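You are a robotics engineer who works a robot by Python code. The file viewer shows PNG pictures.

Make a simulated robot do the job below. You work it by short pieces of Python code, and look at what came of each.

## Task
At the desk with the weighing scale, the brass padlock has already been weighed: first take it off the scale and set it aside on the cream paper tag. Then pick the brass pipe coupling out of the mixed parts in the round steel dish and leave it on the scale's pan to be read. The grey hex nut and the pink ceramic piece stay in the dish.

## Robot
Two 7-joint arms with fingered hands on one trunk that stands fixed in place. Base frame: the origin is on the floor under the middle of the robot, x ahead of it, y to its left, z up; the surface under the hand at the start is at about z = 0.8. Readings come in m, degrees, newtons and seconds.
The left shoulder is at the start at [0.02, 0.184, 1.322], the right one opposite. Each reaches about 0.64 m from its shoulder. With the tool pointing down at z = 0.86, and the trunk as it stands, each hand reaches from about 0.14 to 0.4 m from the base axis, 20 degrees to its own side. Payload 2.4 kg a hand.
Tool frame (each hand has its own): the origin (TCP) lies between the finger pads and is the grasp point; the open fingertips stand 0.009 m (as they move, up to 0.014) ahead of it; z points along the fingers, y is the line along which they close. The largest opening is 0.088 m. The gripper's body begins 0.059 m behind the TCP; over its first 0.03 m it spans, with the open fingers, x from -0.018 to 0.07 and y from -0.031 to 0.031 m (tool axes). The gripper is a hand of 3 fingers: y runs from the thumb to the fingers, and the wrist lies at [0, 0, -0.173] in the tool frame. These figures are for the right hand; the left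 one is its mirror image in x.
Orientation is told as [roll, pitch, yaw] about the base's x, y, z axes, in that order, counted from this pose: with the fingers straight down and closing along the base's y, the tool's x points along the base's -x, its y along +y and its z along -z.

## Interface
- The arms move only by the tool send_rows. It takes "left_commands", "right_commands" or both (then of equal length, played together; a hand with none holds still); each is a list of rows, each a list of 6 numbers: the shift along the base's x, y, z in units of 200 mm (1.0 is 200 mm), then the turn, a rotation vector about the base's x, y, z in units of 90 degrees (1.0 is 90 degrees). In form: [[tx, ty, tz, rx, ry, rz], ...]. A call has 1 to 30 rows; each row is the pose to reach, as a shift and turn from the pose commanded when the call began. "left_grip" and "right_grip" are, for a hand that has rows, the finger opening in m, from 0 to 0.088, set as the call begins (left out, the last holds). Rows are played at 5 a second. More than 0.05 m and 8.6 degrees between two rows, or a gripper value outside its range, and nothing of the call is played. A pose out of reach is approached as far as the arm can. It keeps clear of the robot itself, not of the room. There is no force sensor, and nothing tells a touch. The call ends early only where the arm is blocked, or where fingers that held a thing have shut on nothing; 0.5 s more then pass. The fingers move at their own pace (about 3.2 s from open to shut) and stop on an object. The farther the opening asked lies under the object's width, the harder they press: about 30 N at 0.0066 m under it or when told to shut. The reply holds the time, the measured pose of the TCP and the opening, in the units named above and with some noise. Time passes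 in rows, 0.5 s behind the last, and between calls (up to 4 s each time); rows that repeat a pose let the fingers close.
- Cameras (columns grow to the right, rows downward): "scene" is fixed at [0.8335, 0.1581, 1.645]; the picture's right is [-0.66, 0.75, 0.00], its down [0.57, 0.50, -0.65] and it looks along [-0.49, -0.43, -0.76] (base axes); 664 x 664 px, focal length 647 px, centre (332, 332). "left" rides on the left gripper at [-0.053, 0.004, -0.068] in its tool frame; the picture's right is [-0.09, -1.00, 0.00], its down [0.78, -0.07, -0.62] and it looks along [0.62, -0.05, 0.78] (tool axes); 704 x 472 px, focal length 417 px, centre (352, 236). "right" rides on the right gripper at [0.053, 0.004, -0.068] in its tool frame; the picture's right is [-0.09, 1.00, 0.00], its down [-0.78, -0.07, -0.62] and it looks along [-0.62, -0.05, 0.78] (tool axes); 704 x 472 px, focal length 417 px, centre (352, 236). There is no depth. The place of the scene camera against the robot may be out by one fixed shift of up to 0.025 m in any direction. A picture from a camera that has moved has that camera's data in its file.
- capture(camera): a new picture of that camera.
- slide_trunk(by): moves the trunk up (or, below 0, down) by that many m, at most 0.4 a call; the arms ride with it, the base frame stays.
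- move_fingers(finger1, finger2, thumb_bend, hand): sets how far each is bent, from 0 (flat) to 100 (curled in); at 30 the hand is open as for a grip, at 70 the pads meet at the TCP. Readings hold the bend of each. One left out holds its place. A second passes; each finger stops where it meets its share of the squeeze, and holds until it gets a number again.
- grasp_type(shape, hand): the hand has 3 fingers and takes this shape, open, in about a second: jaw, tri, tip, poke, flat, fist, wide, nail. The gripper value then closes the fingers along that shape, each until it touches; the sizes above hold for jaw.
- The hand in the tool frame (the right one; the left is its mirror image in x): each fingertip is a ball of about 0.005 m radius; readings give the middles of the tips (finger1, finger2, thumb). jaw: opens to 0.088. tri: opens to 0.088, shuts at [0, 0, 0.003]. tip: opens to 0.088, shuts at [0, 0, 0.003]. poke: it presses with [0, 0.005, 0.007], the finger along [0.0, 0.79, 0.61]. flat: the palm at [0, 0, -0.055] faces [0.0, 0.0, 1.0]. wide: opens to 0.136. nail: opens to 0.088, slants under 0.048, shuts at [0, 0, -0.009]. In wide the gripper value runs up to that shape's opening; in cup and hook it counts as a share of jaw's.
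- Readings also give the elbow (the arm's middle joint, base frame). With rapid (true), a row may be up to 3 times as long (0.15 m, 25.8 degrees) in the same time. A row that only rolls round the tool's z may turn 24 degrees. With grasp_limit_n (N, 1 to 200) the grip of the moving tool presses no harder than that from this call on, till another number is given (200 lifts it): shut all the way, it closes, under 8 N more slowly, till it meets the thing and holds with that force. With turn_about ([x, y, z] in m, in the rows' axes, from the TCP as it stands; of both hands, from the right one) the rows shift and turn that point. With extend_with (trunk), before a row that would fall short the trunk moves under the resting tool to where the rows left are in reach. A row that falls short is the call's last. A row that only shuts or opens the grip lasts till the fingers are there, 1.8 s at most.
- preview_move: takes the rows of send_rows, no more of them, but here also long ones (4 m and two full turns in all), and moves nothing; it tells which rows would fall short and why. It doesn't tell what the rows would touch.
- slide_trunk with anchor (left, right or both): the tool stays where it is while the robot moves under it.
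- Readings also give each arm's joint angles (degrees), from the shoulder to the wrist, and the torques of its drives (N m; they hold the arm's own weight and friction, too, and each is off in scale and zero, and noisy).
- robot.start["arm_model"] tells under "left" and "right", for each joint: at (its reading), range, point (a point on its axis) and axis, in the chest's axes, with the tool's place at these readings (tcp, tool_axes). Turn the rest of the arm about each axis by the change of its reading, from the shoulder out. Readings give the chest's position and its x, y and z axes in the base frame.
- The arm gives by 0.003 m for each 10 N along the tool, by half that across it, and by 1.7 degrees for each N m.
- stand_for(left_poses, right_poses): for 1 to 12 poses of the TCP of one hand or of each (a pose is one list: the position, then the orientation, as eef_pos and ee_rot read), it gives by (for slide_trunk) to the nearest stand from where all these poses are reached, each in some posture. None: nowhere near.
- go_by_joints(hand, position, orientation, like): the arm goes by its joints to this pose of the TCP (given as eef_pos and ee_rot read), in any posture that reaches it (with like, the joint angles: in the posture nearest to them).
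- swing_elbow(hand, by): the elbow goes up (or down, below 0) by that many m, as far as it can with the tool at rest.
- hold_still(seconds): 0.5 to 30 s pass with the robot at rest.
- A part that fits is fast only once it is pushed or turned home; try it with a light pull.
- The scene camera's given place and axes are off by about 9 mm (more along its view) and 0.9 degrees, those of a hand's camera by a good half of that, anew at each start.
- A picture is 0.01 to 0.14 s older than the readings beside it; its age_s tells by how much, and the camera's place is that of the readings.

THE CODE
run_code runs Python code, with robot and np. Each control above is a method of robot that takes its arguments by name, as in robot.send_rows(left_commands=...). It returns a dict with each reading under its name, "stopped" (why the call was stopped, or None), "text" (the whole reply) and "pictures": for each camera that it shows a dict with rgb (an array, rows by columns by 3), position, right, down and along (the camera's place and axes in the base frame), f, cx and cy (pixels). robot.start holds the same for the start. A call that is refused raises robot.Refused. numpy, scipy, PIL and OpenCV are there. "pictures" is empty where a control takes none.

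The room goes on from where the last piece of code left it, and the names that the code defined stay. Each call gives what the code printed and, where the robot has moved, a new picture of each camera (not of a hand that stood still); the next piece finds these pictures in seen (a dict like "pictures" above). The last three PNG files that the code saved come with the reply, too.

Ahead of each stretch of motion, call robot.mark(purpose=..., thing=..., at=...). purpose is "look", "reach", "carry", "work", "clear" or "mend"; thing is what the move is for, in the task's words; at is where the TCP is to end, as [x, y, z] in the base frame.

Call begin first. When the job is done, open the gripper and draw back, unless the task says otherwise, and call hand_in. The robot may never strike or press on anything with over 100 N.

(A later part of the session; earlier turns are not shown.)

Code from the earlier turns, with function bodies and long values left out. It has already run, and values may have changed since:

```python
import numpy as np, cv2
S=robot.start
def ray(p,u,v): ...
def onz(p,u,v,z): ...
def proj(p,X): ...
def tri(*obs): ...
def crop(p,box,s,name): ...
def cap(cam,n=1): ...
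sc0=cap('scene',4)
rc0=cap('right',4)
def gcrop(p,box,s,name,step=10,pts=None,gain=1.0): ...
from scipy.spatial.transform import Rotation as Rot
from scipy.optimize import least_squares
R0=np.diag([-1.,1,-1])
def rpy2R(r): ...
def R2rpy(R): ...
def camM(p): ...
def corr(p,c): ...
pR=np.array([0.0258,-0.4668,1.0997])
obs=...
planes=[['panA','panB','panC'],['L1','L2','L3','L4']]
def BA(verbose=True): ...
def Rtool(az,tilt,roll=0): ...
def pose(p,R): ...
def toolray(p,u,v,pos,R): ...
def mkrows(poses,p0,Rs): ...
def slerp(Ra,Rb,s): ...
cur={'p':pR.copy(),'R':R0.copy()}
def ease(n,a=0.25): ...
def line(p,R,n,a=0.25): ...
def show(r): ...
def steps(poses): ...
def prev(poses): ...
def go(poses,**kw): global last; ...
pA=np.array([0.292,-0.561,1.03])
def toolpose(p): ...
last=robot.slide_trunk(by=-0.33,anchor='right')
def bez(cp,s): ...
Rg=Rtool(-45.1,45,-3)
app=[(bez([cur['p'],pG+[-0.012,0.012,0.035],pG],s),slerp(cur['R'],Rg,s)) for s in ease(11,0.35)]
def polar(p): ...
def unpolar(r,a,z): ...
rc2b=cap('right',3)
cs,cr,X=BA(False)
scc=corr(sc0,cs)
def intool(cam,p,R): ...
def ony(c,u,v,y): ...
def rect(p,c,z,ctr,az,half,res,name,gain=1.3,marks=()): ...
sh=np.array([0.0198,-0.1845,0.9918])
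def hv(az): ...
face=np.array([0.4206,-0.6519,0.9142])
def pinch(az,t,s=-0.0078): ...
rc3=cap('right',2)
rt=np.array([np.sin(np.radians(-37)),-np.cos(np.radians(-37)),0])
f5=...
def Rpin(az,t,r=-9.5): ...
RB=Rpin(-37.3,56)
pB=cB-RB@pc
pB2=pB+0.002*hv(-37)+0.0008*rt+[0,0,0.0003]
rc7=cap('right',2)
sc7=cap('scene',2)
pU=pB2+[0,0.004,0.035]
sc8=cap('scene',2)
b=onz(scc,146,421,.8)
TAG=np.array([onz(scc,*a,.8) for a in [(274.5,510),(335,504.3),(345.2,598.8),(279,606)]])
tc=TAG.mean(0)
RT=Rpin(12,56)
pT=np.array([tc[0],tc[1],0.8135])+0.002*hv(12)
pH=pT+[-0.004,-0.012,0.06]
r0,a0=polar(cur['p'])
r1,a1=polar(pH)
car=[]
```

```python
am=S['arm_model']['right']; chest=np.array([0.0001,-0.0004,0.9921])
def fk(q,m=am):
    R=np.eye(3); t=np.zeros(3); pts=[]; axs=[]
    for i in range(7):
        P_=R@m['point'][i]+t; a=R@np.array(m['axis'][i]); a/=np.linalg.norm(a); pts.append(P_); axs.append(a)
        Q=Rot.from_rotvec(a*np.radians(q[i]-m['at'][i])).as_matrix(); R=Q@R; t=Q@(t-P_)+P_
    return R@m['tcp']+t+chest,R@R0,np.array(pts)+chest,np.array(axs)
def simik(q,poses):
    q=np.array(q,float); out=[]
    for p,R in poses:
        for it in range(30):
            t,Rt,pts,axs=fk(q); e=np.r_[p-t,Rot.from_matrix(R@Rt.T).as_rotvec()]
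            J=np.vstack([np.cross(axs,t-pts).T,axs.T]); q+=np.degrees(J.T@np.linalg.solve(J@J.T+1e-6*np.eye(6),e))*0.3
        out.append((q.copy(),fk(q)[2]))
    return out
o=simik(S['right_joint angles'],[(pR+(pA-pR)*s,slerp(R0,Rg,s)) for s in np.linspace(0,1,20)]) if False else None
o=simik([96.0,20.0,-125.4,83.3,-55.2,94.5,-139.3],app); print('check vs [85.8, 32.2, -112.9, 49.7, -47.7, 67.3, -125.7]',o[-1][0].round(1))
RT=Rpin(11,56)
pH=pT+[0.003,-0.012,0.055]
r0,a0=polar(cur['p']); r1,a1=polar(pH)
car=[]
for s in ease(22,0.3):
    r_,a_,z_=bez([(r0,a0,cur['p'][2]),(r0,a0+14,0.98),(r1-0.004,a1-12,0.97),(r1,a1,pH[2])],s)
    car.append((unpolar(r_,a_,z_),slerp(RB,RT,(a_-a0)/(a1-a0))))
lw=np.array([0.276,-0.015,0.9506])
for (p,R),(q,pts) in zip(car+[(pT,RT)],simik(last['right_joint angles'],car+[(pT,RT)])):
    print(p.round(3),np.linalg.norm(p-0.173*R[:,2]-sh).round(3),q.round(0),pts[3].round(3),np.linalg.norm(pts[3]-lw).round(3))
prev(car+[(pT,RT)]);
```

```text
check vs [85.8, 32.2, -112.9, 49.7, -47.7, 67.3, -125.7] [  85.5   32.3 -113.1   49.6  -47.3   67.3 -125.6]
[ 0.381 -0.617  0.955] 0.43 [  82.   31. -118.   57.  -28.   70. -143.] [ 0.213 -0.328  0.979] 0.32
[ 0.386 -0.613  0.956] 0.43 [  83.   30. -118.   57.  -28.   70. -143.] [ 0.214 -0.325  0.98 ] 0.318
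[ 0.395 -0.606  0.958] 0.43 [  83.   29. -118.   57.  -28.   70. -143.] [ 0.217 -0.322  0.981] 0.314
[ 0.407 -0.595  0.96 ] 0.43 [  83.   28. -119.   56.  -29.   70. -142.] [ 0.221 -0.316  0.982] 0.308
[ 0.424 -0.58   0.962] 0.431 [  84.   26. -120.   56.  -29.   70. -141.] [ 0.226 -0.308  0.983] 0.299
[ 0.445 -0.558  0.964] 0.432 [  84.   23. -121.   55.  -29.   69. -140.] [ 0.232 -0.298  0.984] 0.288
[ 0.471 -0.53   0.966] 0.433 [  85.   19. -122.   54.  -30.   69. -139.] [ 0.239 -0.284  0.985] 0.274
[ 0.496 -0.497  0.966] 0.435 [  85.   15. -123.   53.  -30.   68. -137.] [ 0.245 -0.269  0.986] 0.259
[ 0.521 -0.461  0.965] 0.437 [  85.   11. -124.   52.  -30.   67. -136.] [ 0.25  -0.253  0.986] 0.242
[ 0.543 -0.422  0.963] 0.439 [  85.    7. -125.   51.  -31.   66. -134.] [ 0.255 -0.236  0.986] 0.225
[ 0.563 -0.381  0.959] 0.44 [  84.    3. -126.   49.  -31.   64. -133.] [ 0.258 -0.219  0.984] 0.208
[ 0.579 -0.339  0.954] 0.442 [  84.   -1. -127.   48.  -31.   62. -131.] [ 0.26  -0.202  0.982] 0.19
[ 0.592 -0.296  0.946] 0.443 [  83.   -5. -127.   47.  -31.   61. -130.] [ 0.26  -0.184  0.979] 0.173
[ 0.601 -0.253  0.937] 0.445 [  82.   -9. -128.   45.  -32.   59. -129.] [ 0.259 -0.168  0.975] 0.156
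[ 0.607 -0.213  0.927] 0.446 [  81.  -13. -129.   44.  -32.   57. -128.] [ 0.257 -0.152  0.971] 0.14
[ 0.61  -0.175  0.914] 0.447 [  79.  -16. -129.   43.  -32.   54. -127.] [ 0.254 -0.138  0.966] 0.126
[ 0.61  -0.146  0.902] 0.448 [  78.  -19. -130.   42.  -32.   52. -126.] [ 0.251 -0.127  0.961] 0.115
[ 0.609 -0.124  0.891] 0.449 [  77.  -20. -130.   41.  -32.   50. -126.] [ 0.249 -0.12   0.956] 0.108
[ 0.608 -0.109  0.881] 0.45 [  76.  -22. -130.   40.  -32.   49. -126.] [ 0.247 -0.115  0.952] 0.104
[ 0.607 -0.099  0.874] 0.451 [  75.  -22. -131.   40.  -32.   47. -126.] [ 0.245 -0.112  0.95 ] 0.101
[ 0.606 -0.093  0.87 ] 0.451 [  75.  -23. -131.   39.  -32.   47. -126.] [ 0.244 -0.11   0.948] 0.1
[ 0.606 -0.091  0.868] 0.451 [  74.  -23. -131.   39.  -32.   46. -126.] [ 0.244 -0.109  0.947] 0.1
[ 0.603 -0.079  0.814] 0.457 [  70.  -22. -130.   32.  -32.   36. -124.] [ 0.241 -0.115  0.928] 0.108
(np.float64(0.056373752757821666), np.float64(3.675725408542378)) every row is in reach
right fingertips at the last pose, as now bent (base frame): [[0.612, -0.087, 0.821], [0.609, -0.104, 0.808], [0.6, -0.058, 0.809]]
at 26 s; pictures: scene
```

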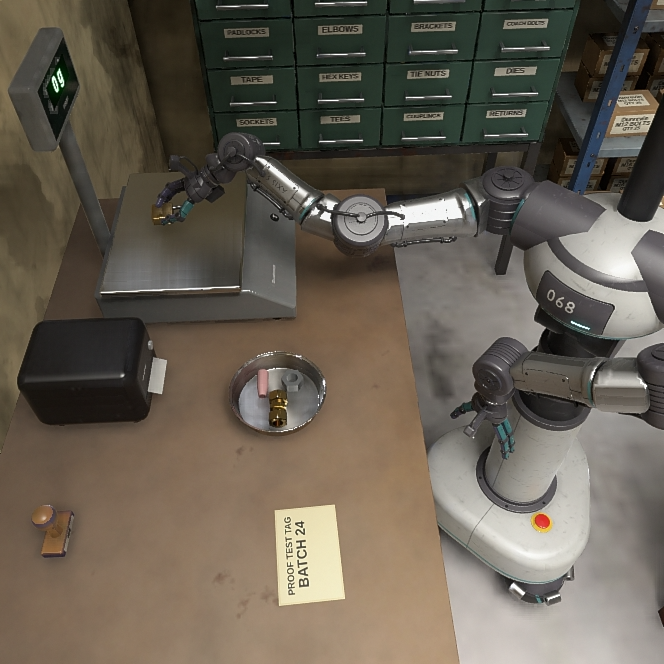

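```python
robot.mark(purpose='carry',thing='brass padlock',at=pT.tolist())
go(car)
rc9=cap('right',3); sc9=cap('scene',3); st9=last
gcrop(sc9,(250,460,420,620),6,'a.png',10,gain=1.1)
gcrop(rc9,(0,0,704,472),2,'b.png',40,gain=1.1,pts=[proj(corr(rc9,cr),t) for t in TAG])
```

```text
aim [ 0.6062 -0.0912  0.8685] [  13.7   54.9 -152.3]
stopped None
time_s 31.1
right_eef_pos [0.6058, -0.0907, 0.8691]
right_ee_rot [13.6, 54.8, -152.4]
right_grip_width 0.0298
right_bend [64.0, 52.0, 57.0]
right_fingertips [[0.0076, 0.0129, 0.0019], [-0.0081, 0.0245, 0.0037], [0.0, -0.0217, 0.0034]]
right_joint angles [75.5, -24.1, -126.2, 39.4, -35.0, 45.9, -127.6]
right_joint torques [8.9, -0.13, -1.53, 1.56, 0.15, -0.32, 0.01]
right_elbow [0.2427, -0.1063, 0.9503]
chest position [0.0002, -0.0002, 0.9921]
left_eef_pos [0.2762, -0.0147, 0.7776]
at 31 s; pictures: scene, right, a.png, b.png
```

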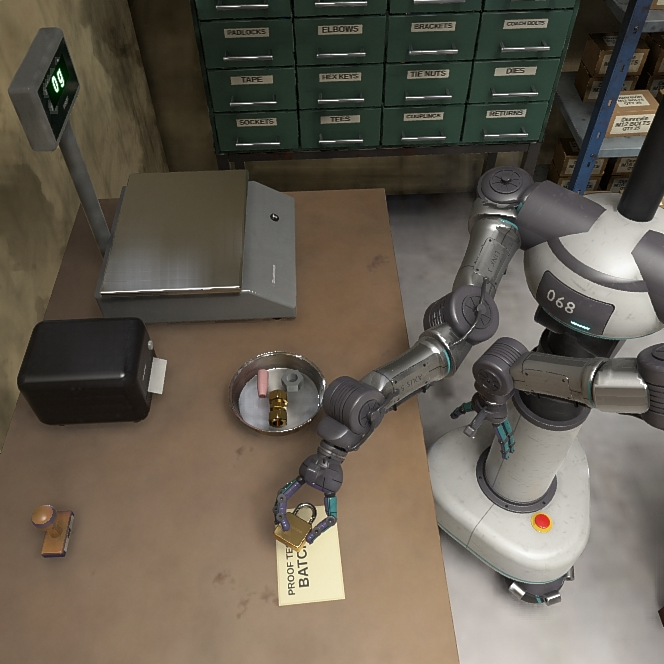

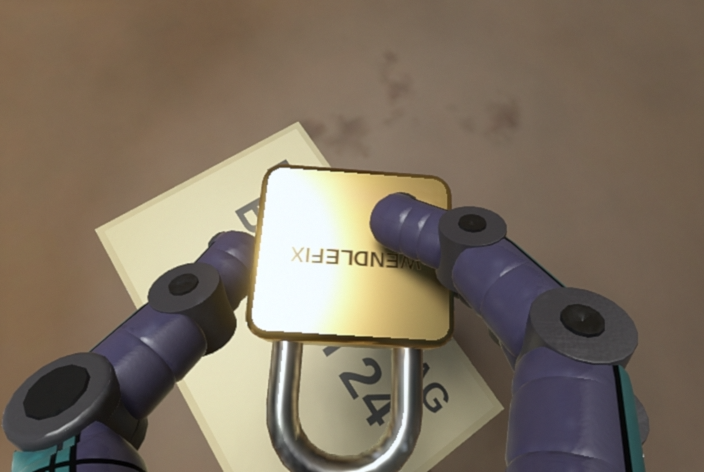

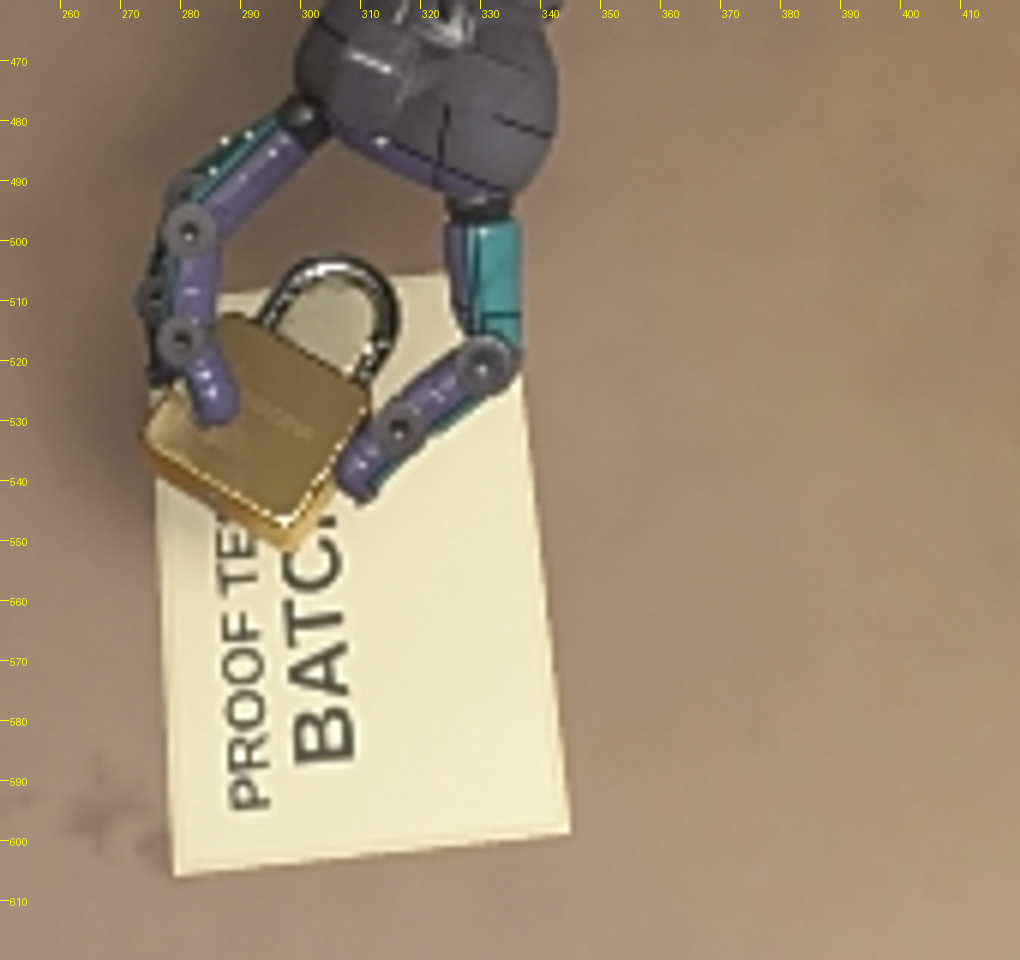

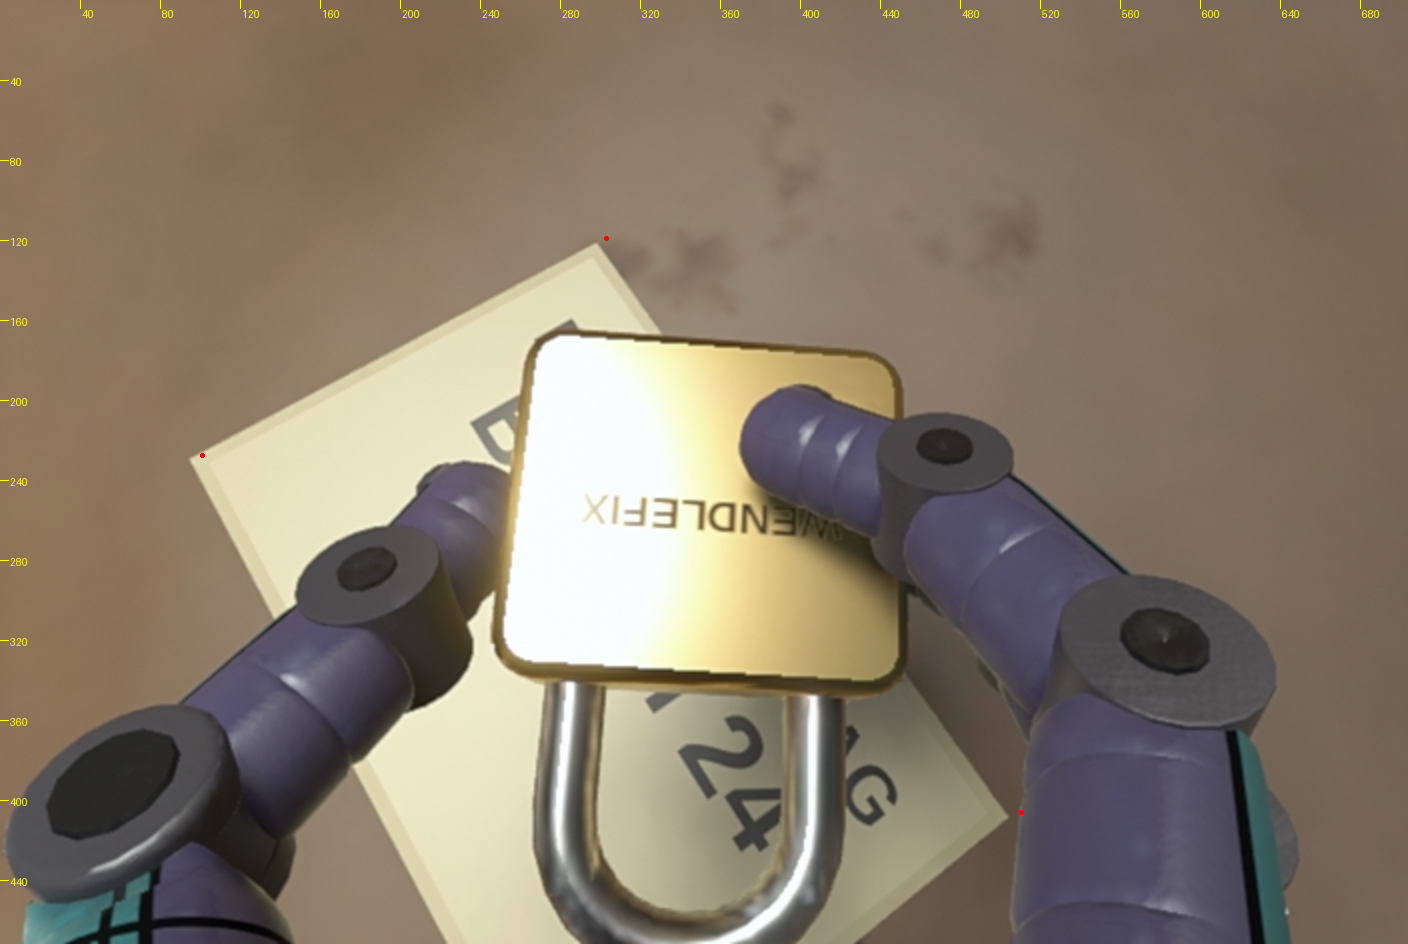

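```python
obs['tg0']=[('s',sc0,(274.5,510)),('r',rc9,(504,408.7))]
obs['tg2']=[('s',sc0,(345.2,598.8)),('r',rc9,(94.7,229.5))]
obs['tg3']=[('s',sc0,(279,606)),('r',rc9,(298.5,121.3))]
planes.append(['tg0','tg2','tg3'])
p9c,R9c=toolpose(rc9)
obs['k1']=[('s',sc0,(280.3,516.3)),('r',rc9,(472,223))]
obs['k2']=[('s',sc0,(281.6,498.8)),('r',rc9,(582.5,319.5))]
obs['k3']=[('s',sc0,(316.5,531.5)),('r',rc9,(183,284))]
obs['k4']=[('s',sc0,(330.3,521.3)),('r',rc9,(56,392))]
cs,cr,X=BA(); scc=corr(sc0,cs)
tc=(X['tg0']+X['tg2'])/2; print('tag centre',tc,np.linalg.norm(X['tg0']-X['tg3']),np.linalg.norm(X['tg2']-X['tg3']))
# pan height from the padlock's bottom edge seen at two slants
for p,uv in [(rc2b,(213,25.7)),(rc3,(345,238.5))]:
    print([round(float((onz(corr(p,cr),*uv,z)-face)@hv(-37)),4) for z in (.903,.905,.907,.909)])
```

```text
cost 16.03467357189419 146
scene [ 0.0219 -0.0082 -0.0096] [-0.75 -1.1  -0.6 ] right [ 0.0027 -0.0053  0.0051] [ 0.38 -0.1  -0.22]
bubble [ 0.1957 -0.5493  0.865 ] [0.0006 0.0006 0.0013] [[0.1, 0.1], [0.2, 0.2], [0.2, -0.1]]
panA [ 0.1644 -0.6533  0.9044] [0.001  0.0011 0.001 ] [[-0.1, 0.3], [-0.1, -0.3]]
panB [ 0.3856 -0.4324  0.9041] [0.0008 0.0007 0.0009] [[-0.6, 0.1], [-0.9, 1.2], [0.1, 1.0]]
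panC [ 0.5439 -0.5893  0.9043] [0.0012 0.0014 0.001 ] [[-0.1, -0.0], [0.1, -0.4]]
baseB [ 0.3168 -0.3777  0.8394] [0.0012 0.0011 0.0015] [[-0.3, -0.1], [0.5, -0.4]]
baseA [ 0.1085 -0.5859  0.842 ] [0.001  0.0012 0.0019] [[-0.1, -0.1], [0.2, -0.1]]
nut [ 0.4218 -0.2815  0.8313] [0.0012 0.0011 0.0016] [[-0.0, -0.0], [0.1, -0.0]]
L1 [ 0.3359 -0.6326  0.9203] [0.0006 0.0007 0.001 ] [[0.3, -0.2], [0.2, -0.2], [-0.1, -0.3]]
L2 [ 0.3638 -0.6054  0.9203] [0.0007 0.0007 0.0009] [[-0.3, -0.1], [0.1, -0.1], [0.0, 0.2]]
L3 [ 0.3882 -0.63    0.9204] [0.0008 0.0008 0.001 ] [[-0.3, -0.3], [0.3, -0.8], [-0.2, 0.0]]
L4 [ 0.3608 -0.6574  0.9203] [0.0007 0.0008 0.001 ] [[-0.0, -0.2], [-0.6, -0.2], [-0.4, 0.2]]
stain [ 0.1069 -0.3688  0.7983] [0.0028 0.0027 0.0046] [[-0.0, -0.0], [0.0, -0.0]]
tg0 [ 0.5879 -0.1547  0.8006] [0.0005 0.0007 0.0013] [[0.2, 0.3], [0.2, 0.1]]
tg2 [ 0.6117 -0.0012  0.8007] [0.0006 0.0007 0.0012] [[-0.1, 0.1], [-0.0, 0.1]]
tg3 [ 0.6749 -0.058   0.8006] [0.0008 0.0005 0.0012] [[-0.1, -0.1], [-0.2, -0.0]]
k1 [ 0.6121 -0.1095  0.8874] [0.0007 0.0006 0.0016] [[0.5, 0.4], [0.2, 0.0]]
k2 [ 0.5982 -0.1208  0.8997] [0.0005 0.0011 0.0018] [[0.1, 0.3], [0.1, 0.0]]
k3 [ 0.5929 -0.0664  0.8769] [0.0004 0.0006 0.0015] [[0.1, -0.0], [0.0, -0.0]]
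k4 [ 0.5743 -0.0596  0.8869] [0.0004 0.0007 0.0013] [[0.3, -0.2], [0.0, -0.1]]
[[0.8, -0.3], [-0.3, 1.5], [-1.1, -0.5], [0.2, 0.8], [0.6, 0.2], [0.1, 0.1], [-0.4, -0.1], [-1.8, -1.0], [0.6, 0.3], [-2.0, -1.8], [-2.0, 0.7], [2.4, -1.1], [-0.3, -0.9], [0.3, -0.5], [-0.0, -0.9], [0.1, 0.9], [0.5, 0.9], [0.5, -0.2]]
tag centre [ 0.59979629 -0.07792269  0.80064217] 0.13000406042707532 0.08506245705696379
[0.0025, 0.001, -0.0005, -0.0019]
[0.0028, 0.0018, 0.0008, -0.0002]
at 31 s; pictures: none, as the robot has not moved
```

```python
pT=np.array([0.6025,-0.0785,0.8148])
ps=[(bez([cur['p'],pT+[0.001,-0.001,0.025],pT],s),RT) for s in ease(8,0.45)]
r=prev(ps)
if 'short' not in r['text']:
    robot.mark(purpose='carry',thing='brass padlock',at=pT.tolist())
    go(ps)
    rc10=cap('right',2); sc10=cap('scene',3)
    gcrop(sc10,(250,460,420,620),6,'a.png',10,gain=1.1)
    gcrop(rc10,(0,0,704,472),2,'b.png',40,gain=1.1,pts=[proj(corr(rc10,cr),X[t]) for t in ['tg0','tg2','tg3']])
```

```text
(np.float64(0.01223398645211525), np.float64(4.22756816810727e-15)) every row is in reach
right fingertips at the last pose, as now bent (base frame): [[0.612, -0.087, 0.822], [0.608, -0.103, 0.81], [0.599, -0.057, 0.81]]
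aim [ 0.6025 -0.0785  0.8148] [  13.7   54.9 -152.3]
stopped None
time_s 33.2
right_eef_pos [0.6026, -0.0767, 0.8141]
right_ee_rot [13.6, 54.8, -152.4]
right_grip_width 0.0288
right_bend [67.0, 52.0, 57.0]
right_fingertips [[0.007, 0.0105, 0.0012], [-0.0081, 0.0245, 0.0037], [0.0002, -0.0198, 0.004]]
right_joint angles [69.4, -22.2, -130.9, 32.8, -32.3, 36.9, -124.3]
right_joint torques [7.22, -0.97, -0.97, 1.67, 0.0, -0.12, 0.0]
right_elbow [0.2406, -0.1151, 0.9282]
chest position [0.0001, -0.0001, 0.992]
left_eef_pos [0.2761, -0.0146, 0.7776]
at 33 s; pictures: scene, right, a.png, b.png
```

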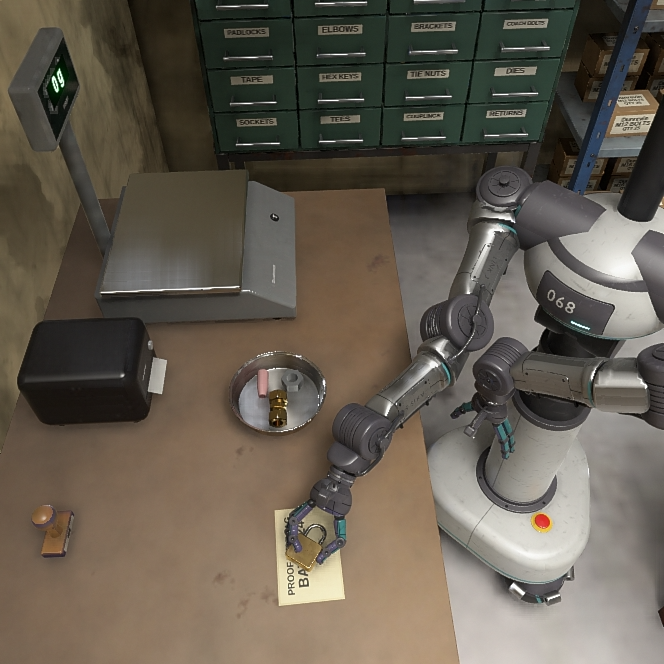

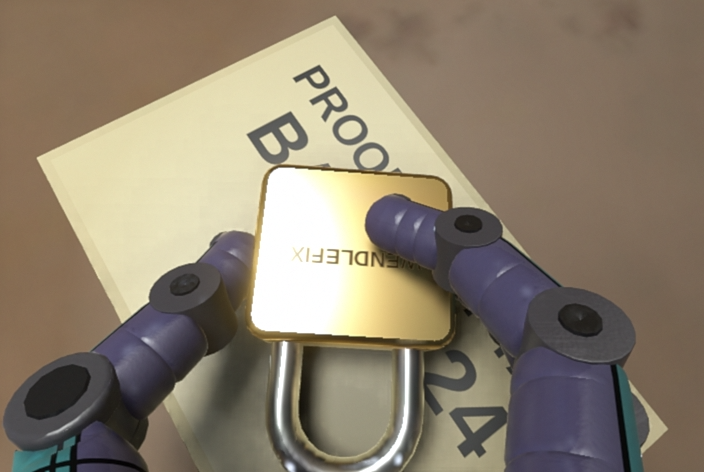

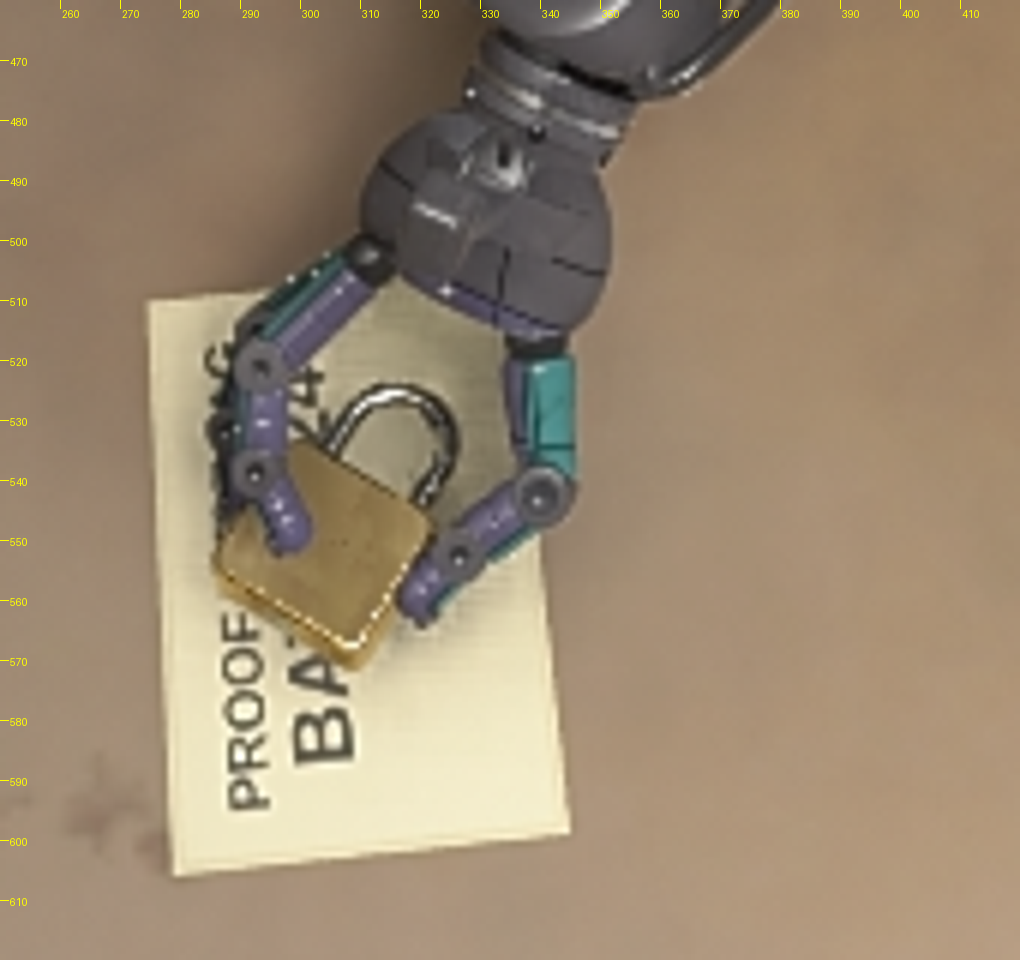

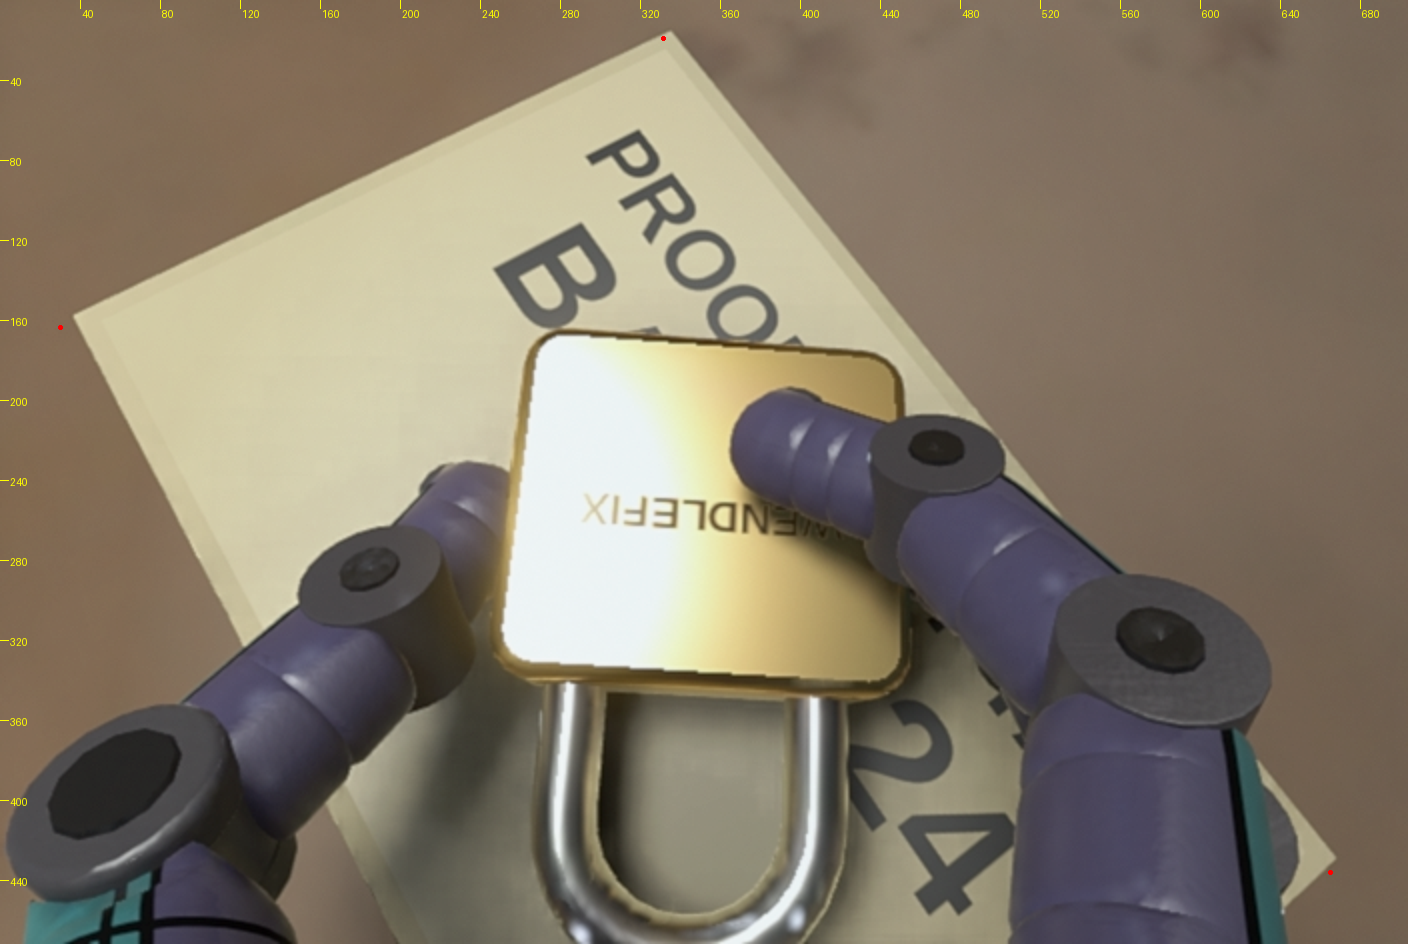

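```python
obs['tg0'].append(('r',rc10,(668,429))); obs['tg2'].append(('r',rc10,(36.5,158))); obs['tg3'].append(('r',rc10,(335.5,15.3)))
_,_,X2=BA(False); print(X2['tg0'],X2['panB'])
for k in ['tg0','tg2','tg3']: obs[k].pop()
scd=cap('scene',6)
gcrop(scd,(222,342,336,442),10,'a.png',10,gain=1.2)
gcrop(rc0,(455,310,570,412),10,'b.png',10,gain=1.3)
rcc0=corr(rc0,cr)
rimS=[(229.7,392),(326,386),(279,351.7),(279,432),(240,368),(310,363),(312,419),(243,421)]
rimR=[(537,334.7),(510,339),(467.3,378),(510,404),(545,397.5),(480,354),(480,395.5)]
def rres(x): return [np.linalg.norm(onz(c,*uv,x[2])[:2]-x[:2])-x[3] for c,l in ((scc,rimS),(rcc0,rimR)) for uv in l]
o=least_squares(rres,[.45,-.28,.84,.07]); dish=o.x; print('rim',dish.round(4),np.round(o.fun,4))
```

```text
[ 0.58885827 -0.15423586  0.80177183] [ 0.38573241 -0.43243266  0.90402808]
rim [ 0.4598 -0.2754  0.8423  0.0744] [-0.0016  0.0004  0.0006 -0.0001  0.0002 -0.0031  0.0007 -0.0015  0.0005
  0.0009 -0.0003  0.0031 -0.0005  0.0011 -0.0005]
at 33 s; pictures: a.png, b.png
```

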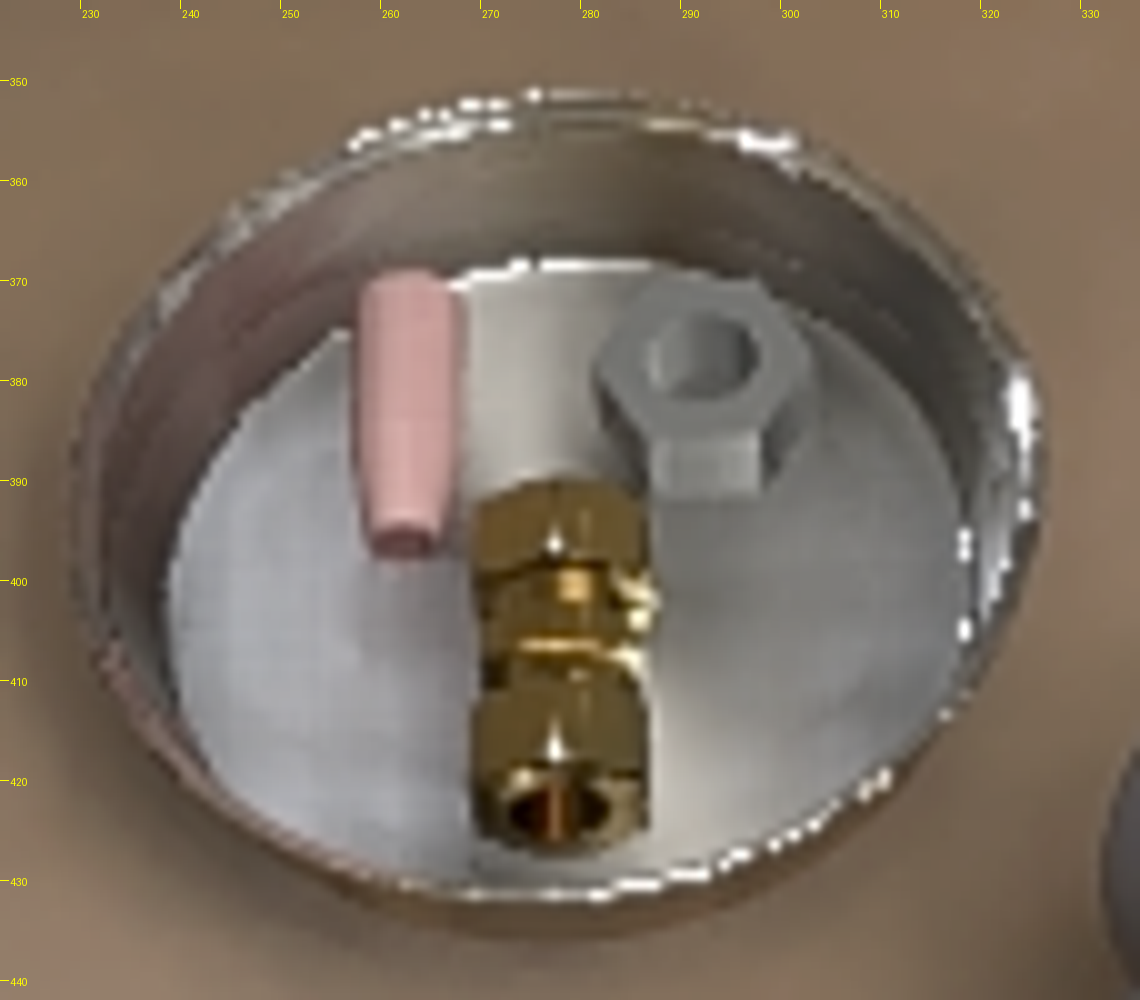

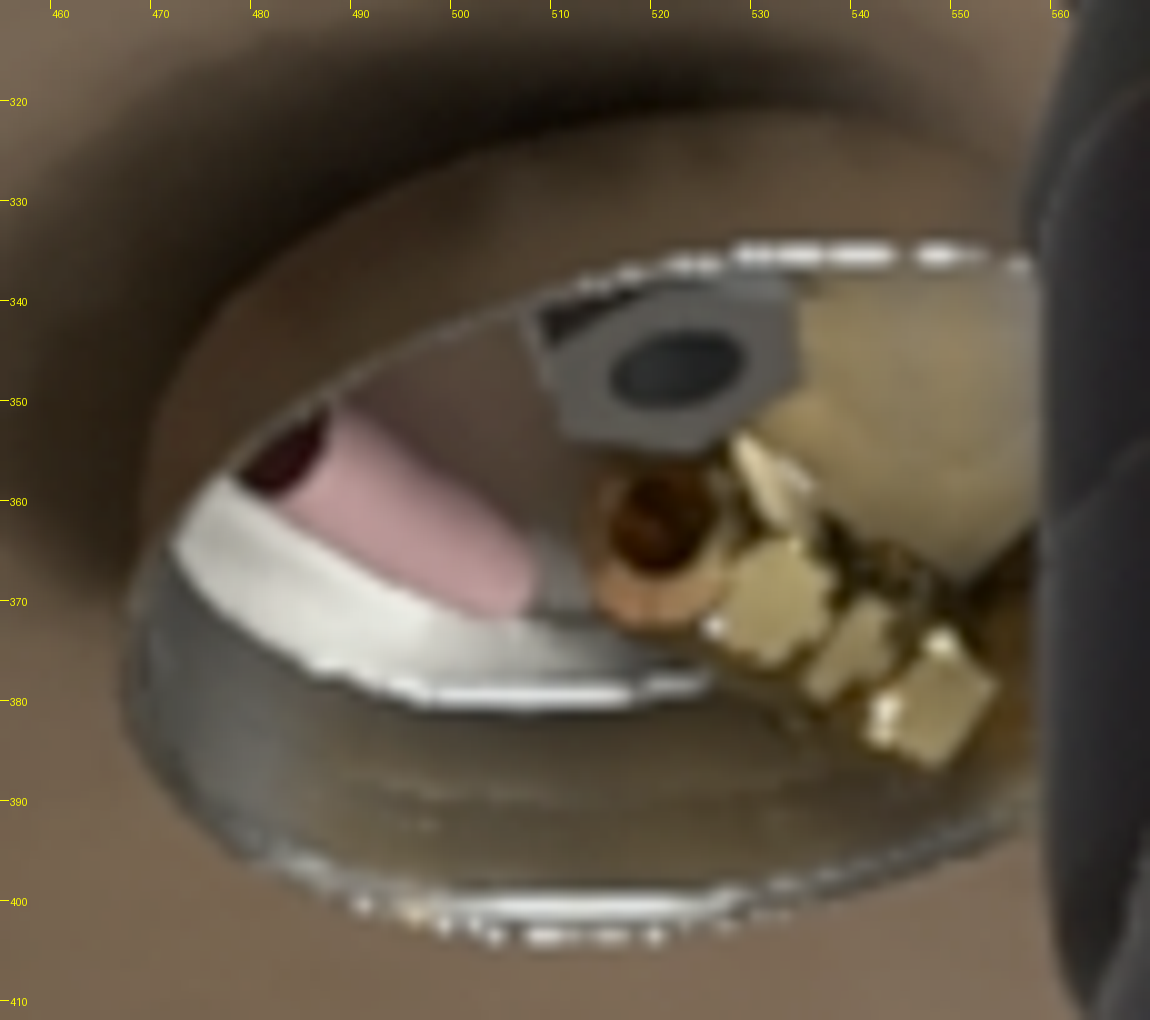

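```python
print('nut',tri((scc,292.4,377.4),(rcc0,522.8,346.8)))
print('pink tip',tri((scc,262.3,395.8),(rcc0,504.5,368)))
print('pink end',tri((scc,263,373),(rcc0,483,354.5)))
print('near end',tri((scc,278.3,396.3),(rcc0,521,362.3)))
print('far nut top',tri((scc,277.5,414.5),(rcc0,545,385)))
flS=[(238.7,402),(318.5,400),(279,368.4),(255,375.5),(305,374.5)]; flR=[(472,364),(488,377),(508,379.5),(522,378.5)]
def fres(x): return [np.linalg.norm(onz(c,*uv,x[2])[:2]-x[:2])-x[3] for c,l in ((scc,flS),(rcc0,flR)) for uv in l]
o=least_squares(fres,[.45,-.28,.81,.06]); print('floor',o.x.round(4),np.round(o.fun,4))
for z in (.82,.825,.83):
    e1=onz(scc,277.7,423,z); e0=onz(scc,278.3,396.3,z); d=e1-e0; print(z,(e0+e1)/2,np.linalg.norm(d),np.degrees(np.arctan2(d[1],d[0])),np.linalg.norm(onz(scc,269,418,z)-onz(scc,287,418,z)))
```

```text
nut (array([ 0.42194734, -0.28142435,  0.83130704]), [array([-0.1, -0. ]), array([ 0.1, -0.1])])
pink tip (array([ 0.4753641 , -0.29486113,  0.82500637]), [array([-0.1, -0. ]), array([ 0.1, -0.1])])
pink end (array([ 0.44393337, -0.32662091,  0.82420399]), [array([-0.2, -0.1]), array([ 0.2, -0.2])])
near end (array([ 0.46048847, -0.27537025,  0.82699113]), [array([-0.5, -0.2]), array([ 0.6, -0.4])])
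far nut top (array([ 0.49098612, -0.24406784,  0.84293327]), [array([-0.4, -0.1]), array([ 0.4, -0.2])])
floor [ 0.459  -0.2762  0.8138  0.0626] [-0.0002 -0.0002 -0.0008  0.0001  0.0008  0.0002  0.0006 -0.0005  0.0002]
0.82 [ 0.47454912 -0.26125721  0.82      ] 0.04872419271549221 44.38043788760311 0.027416456813889437
0.825 [ 0.47660605 -0.25865565  0.825     ] 0.048433348454592115 44.38043788760311 0.02725280260693116
0.83 [ 0.47866298 -0.25605408  0.83      ] 0.04814250419369202 44.380437887603115 0.027089148399972764
at 33 s; pictures: none, as the robot has not moved
```

```python
CP=np.array([0.4777,-0.2573,0.8278]); azC=44.4
def plan_to_pre(RC,pP,n=18):
    p0=cur['p']; out=[]
    for s in ease(n,0.3):
        p=bez([p0,p0+[-0.002,0,0.06],pP+[0.07,0.04,0.005],pP],s)
        out.append((p,slerp(cur['R'],RC,np.clip((s-0.1)/0.9,0,1))))
    return out
for t in (32,):
    RC=Rtool(azC,t); pC=CP-RC@[0,0,0.003]
    pP=pC+[0,0,0.075]-0.015*hv(azC)
    ps=plan_to_pre(RC,pP)+[((pP+pC)/2,RC),(pC,RC)]
    for (p,R),(q,pts) in zip(ps,simik(last['right_joint angles'],ps)):
        print(p.round(3),np.linalg.norm(p-0.173*R[:,2]-sh).round(3),q.round(0),pts[3].round(3),np.linalg.norm(pts[3]-lw).round(3))
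    prev(ps)
print((X['panA']+X['panC'])/2)
```

```text
[ 0.602 -0.079  0.816] 0.456 [  69.  -22. -131.   33.  -32.   37. -125.] [ 0.24  -0.112  0.927] 0.106
[ 0.602 -0.079  0.82 ] 0.455 [  69.  -23. -131.   35.  -32.   38. -125.] [ 0.239 -0.11   0.928] 0.104
[ 0.601 -0.08   0.826] 0.453 [  69.  -24. -131.   37.  -31.   40. -126.] [ 0.238 -0.107  0.928] 0.102
[ 0.599 -0.084  0.835] 0.449 [  69.  -24. -131.   41.  -30.   44. -128.] [ 0.237 -0.103  0.929] 0.099
[ 0.595 -0.092  0.845] 0.446 [  71.  -24. -131.   44.  -29.   50. -132.] [ 0.239 -0.104  0.933] 0.098
[ 0.589 -0.105  0.857] 0.442 [  72.  -24. -130.   48.  -27.   57. -136.] [ 0.241 -0.107  0.937] 0.099
[ 0.581 -0.121  0.867] 0.437 [  73.  -23. -130.   51.  -26.   65. -140.] [ 0.243 -0.111  0.941] 0.102
[ 0.571 -0.139  0.876] 0.433 [  74.  -21. -129.   55.  -25.   72. -144.] [ 0.246 -0.118  0.945] 0.107
[ 0.56  -0.159  0.884] 0.429 [  75.  -19. -129.   58.  -24.   79. -147.] [ 0.249 -0.126  0.948] 0.114
[ 0.547 -0.179  0.891] 0.425 [  76.  -17. -128.   60.  -24.   86. -151.] [ 0.252 -0.136  0.952] 0.123
[ 0.533 -0.2    0.897] 0.423 [  77.  -14. -128.   61.  -24.   93. -154.] [ 0.255 -0.147  0.955] 0.134
[ 0.519 -0.219  0.901] 0.421 [  78.  -11. -128.   63.  -24.   99. -158.] [ 0.257 -0.159  0.958] 0.145
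[ 0.504 -0.237  0.904] 0.419 [  78.   -8. -128.   64.  -24.  105. -161.] [ 0.258 -0.17   0.96 ] 0.156
[ 0.49  -0.251  0.905] 0.417 [  78.   -6. -128.   65.  -24.  109. -164.] [ 0.258 -0.179  0.96 ] 0.165
[ 0.48  -0.26   0.906] 0.416 [  78.   -5. -128.   65.  -24.  113. -166.] [ 0.258 -0.184  0.96 ] 0.17
[ 0.472 -0.265  0.906] 0.414 [  78.   -4. -129.   66.  -25.  115. -168.] [ 0.258 -0.188  0.96 ] 0.174
[ 0.467 -0.268  0.905] 0.413 [  78.   -4. -129.   67.  -25.  116. -169.] [ 0.258 -0.19   0.959] 0.176
[ 0.466 -0.269  0.905] 0.413 [  78.   -4. -129.   67.  -25.  117. -169.] [ 0.258 -0.19   0.959] 0.176
[ 0.471 -0.264  0.868] 0.412 [  73.   -5. -127.   67.  -23.  112. -170.] [ 0.254 -0.184  0.938] 0.171
[ 0.477 -0.258  0.83 ] 0.415 [  69.   -6. -126.   66.  -22.  107. -171.] [ 0.249 -0.181  0.92 ] 0.171
(np.float64(0.038242646351945866), np.float64(3.1832646535555873)) every row is in reach
right fingertips at the last pose, as now bent (base frame): [[0.489, -0.259, 0.834], [0.491, -0.279, 0.823], [0.464, -0.242, 0.828]]
[ 0.3541092  -0.62129816  0.90436855]
at 33 s; pictures: scene
```

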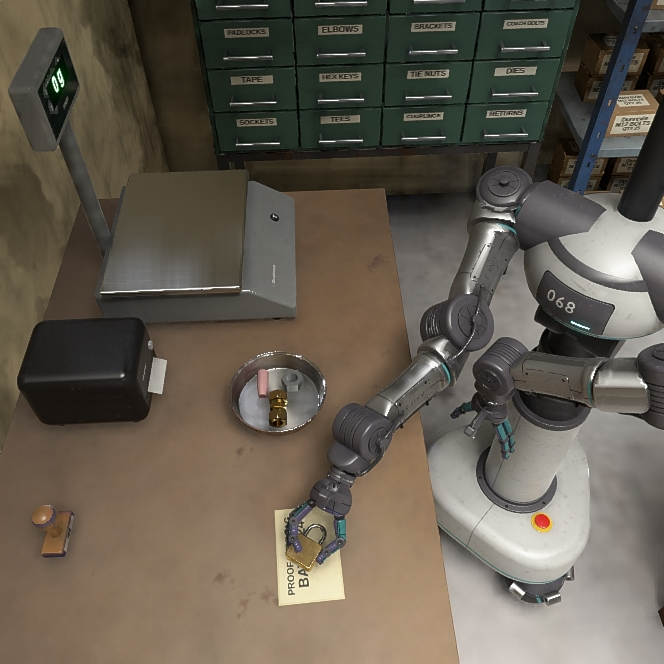

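```python
robot.mark(purpose='clear',thing='brass padlock',at=(pT+[0,0,0.03]).tolist())
go([(cur['p'].copy(),RT)],right_grip=0.05)
RC=Rtool(azC,25); pC=CP-RC@[0,0,0.003]
pP=pC+[0,0,0.058]-0.004*hv(azC)
def plan_to_pre(RC,pP,n=16):
    p0=cur['p']; out=[]
    for s in ease(n,0.3):
        p=bez([p0,p0+[0,0,0.035],p0+[-0.004,0,0.075],pP+[0.03,0.04,0.025],pP],s)
        u=np.clip((s-0.12)/0.88,0,1)
        out.append((p,slerp(cur['R'],RC,0.5*u+0.5*u*u*(3-2*u))))
    return out
toP=plan_to_pre(RC,pP)
RQ=Rtool(-45,25); pQ=unpolar(0.523,-52.5,0.9205)
rest=[((pP+pC)/2,RC),(pC,RC),(pC+[0,0,0.05],RC)]
ra,aa=polar(pC)
rest+=[(unpolar(ra+(0.51-ra)*s,aa+(-52.5-aa)*s,0.88+0.08*min(1,3*s)),slerp(RC,RQ,s)) for s in np.linspace(0,1,9)[1:]]+[(pQ,RQ)]
for (p,R),(q,pts) in zip(toP+rest,simik(last['right_joint angles'],toP+rest)):
    print(p.round(3),np.linalg.norm(p-0.173*R[:,2]-sh).round(3),q.round(0),pts[3].round(3),np.linalg.norm(pts[3]-lw).round(3))
prev(toP+rest);
```

```text
aim [ 0.6025 -0.0785  0.8148] [  13.7   54.9 -152.3]
stopped None
time_s 34.8
right_eef_pos [0.6026, -0.0769, 0.8139]
right_ee_rot [13.6, 54.8, -152.4]
right_grip_width 0.0523
right_bend [47.0, 46.0, 47.0]
right_fingertips [[0.0084, 0.0291, 0.0047], [-0.0084, 0.0327, 0.0034], [-0.0005, -0.031, 0.0029]]
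right_joint angles [69.4, -22.2, -130.9, 32.8, -32.3, 36.9, -124.3]
right_joint torques [7.63, -0.88, -1.1, 1.51, 0.07, -0.18, 0.02]
right_elbow [0.2406, -0.1151, 0.9282]
chest position [0.0001, -0.0002, 0.992]
left_eef_pos [0.2761, -0.0147, 0.7776]
[ 0.602 -0.079  0.816] 0.456 [  69.  -22. -131.   33.  -32.   37. -125.] [ 0.24  -0.112  0.927] 0.106
[ 0.602 -0.079  0.82 ] 0.455 [  69.  -23. -131.   34.  -32.   38. -125.] [ 0.24  -0.111  0.928] 0.105
[ 0.602 -0.079  0.827] 0.454 [  70.  -23. -131.   36.  -32.   40. -125.] [ 0.239 -0.108  0.93 ] 0.102
[ 0.601 -0.08   0.836] 0.452 [  70.  -24. -131.   38.  -32.   43. -126.] [ 0.239 -0.105  0.932] 0.099
[ 0.598 -0.085  0.848] 0.45 [  72.  -24. -131.   40.  -31.   48. -128.] [ 0.241 -0.106  0.939] 0.098
[ 0.591 -0.093  0.86 ] 0.447 [  74.  -23. -131.   43.  -30.   56. -132.] [ 0.243 -0.108  0.945] 0.099
[ 0.581 -0.107  0.871] 0.444 [  75.  -22. -130.   46.  -30.   65. -136.] [ 0.245 -0.112  0.951] 0.101
[ 0.568 -0.126  0.881] 0.44 [  77.  -21. -130.   50.  -29.   74. -140.] [ 0.248 -0.118  0.957] 0.107
[ 0.552 -0.148  0.889] 0.436 [  78.  -19. -130.   53.  -29.   83. -145.] [ 0.252 -0.128  0.962] 0.116
[ 0.535 -0.174  0.895] 0.432 [  79.  -16. -129.   55.  -29.   92. -150.] [ 0.255 -0.14   0.966] 0.127
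[ 0.516 -0.202  0.898] 0.43 [  80.  -12. -129.   57.  -30.  100. -155.] [ 0.257 -0.154  0.968] 0.141
[ 0.498 -0.227  0.897] 0.428 [  80.   -9. -130.   58.  -30.  106. -160.] [ 0.259 -0.167  0.968] 0.154
[ 0.486 -0.244  0.895] 0.427 [  80.   -7. -130.   59.  -30.  109. -163.] [ 0.259 -0.177  0.966] 0.164
[ 0.479 -0.254  0.892] 0.426 [  79.   -5. -130.   59.  -31.  111. -165.] [ 0.259 -0.183  0.964] 0.169
[ 0.475 -0.259  0.889] 0.425 [  79.   -5. -130.   60.  -31.  112. -167.] [ 0.259 -0.186  0.963] 0.172
[ 0.474 -0.261  0.889] 0.425 [  79.   -4. -130.   60.  -31.  113. -167.] [ 0.258 -0.186  0.962] 0.173
[ 0.475 -0.26   0.86 ] 0.423 [  75.   -5. -129.   61.  -30.  109. -168.] [ 0.256 -0.183  0.945] 0.169
[ 0.477 -0.258  0.831] 0.424 [  71.   -6. -128.   61.  -28.  106. -169.] [ 0.252 -0.181  0.93 ] 0.169
[ 0.477 -0.258  0.881] 0.426 [  78.   -5. -130.   59.  -30.  111. -167.] [ 0.258 -0.185  0.958] 0.171
[ 0.473 -0.302  0.91 ] 0.43 [  83.    1. -129.   57.  -33.  111. -160.] [ 0.259 -0.208  0.978] 0.196
[ 0.466 -0.347  0.94 ] 0.436 [  88.    7. -130.   52.  -36.  109. -153.] [ 0.255 -0.234  1.001] 0.225
[ 0.454 -0.391  0.96 ] 0.442 [  92.   13. -130.   48.  -39.  107. -145.] [ 0.248 -0.258  1.018] 0.254
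[ 0.438 -0.434  0.96 ] 0.443 [  93.   18. -130.   47.  -41.  104. -140.] [ 0.24  -0.277  1.019] 0.273
[ 0.417 -0.476  0.96 ] 0.445 [  93.   23. -130.   45.  -43.  102. -134.] [ 0.231 -0.296  1.021] 0.293
[ 0.392 -0.516  0.96 ] 0.448 [  94.   28. -130.   43.  -45.   99. -127.] [ 0.219 -0.315  1.024] 0.314
[ 0.363 -0.554  0.96 ] 0.451 [  96.   34. -131.   39.  -48.   96. -120.] [ 0.205 -0.334  1.028] 0.336
[ 0.33  -0.589  0.96 ] 0.455 [  98.   40. -133.   34.  -51.   92. -112.] [ 0.187 -0.353  1.034] 0.359
[ 0.338 -0.599  0.92 ] 0.459 [  93.   42. -129.   29.  -49.   86. -110.] [ 0.181 -0.361  1.018] 0.365
(np.float64(0.05406111549384283), np.float64(11.17500000000001)) every row is in reach
right fingertips at the last pose, as now bent (base frame): [[0.323, -0.626, 0.92], [0.311, -0.617, 0.914], [0.361, -0.577, 0.918]]
at 35 s; pictures: scene, right
```

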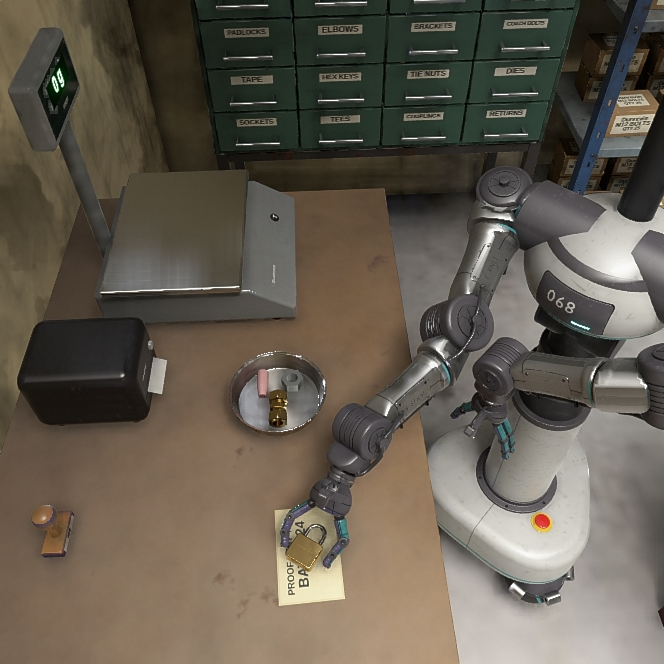

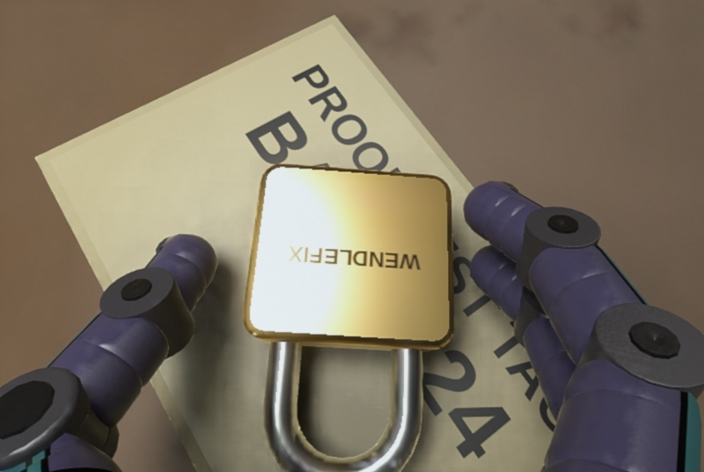

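```python
print(steps(toP))
robot.mark(purpose='reach',thing='brass pipe coupling',at=pC.tolist())
go(toP)
rc11=cap('right',3); sc11=cap('scene',3)
gcrop(rc11,(0,0,704,472),2,'a.png',40,gain=1.2)
rect(rc11,cr,0.8278,CP,azC,0.06,0.00012,'b.png')
```

```text
(np.float64(0.03341701861699219), np.float64(5.1338440139469474))
aim [ 0.4739 -0.261   0.8885] [   0.    25.  -135.6]
stopped None
time_s 38.4
right_eef_pos [0.474, -0.2615, 0.8894]
right_ee_rot [0.0, 25.4, -135.9]
right_grip_width 0.0523
right_bend [47.0, 47.0, 47.0]
right_fingertips [[0.0084, 0.0291, 0.0047], [-0.008, 0.0308, 0.0042], [-0.0005, -0.031, 0.0029]]
right_joint angles [79.9, -5.8, -126.4, 60.7, -34.4, 111.7, -168.7]
right_joint torques [7.31, 0.54, -1.73, 0.83, 0.16, -0.06, 0.02]
right_elbow [0.2595, -0.1837, 0.9664]
chest position [0.0013, 0.0001, 0.9929]
left_eef_pos [0.2761, -0.0148, 0.7775]
at 38 s; pictures: scene, right, a.png, b.png
```

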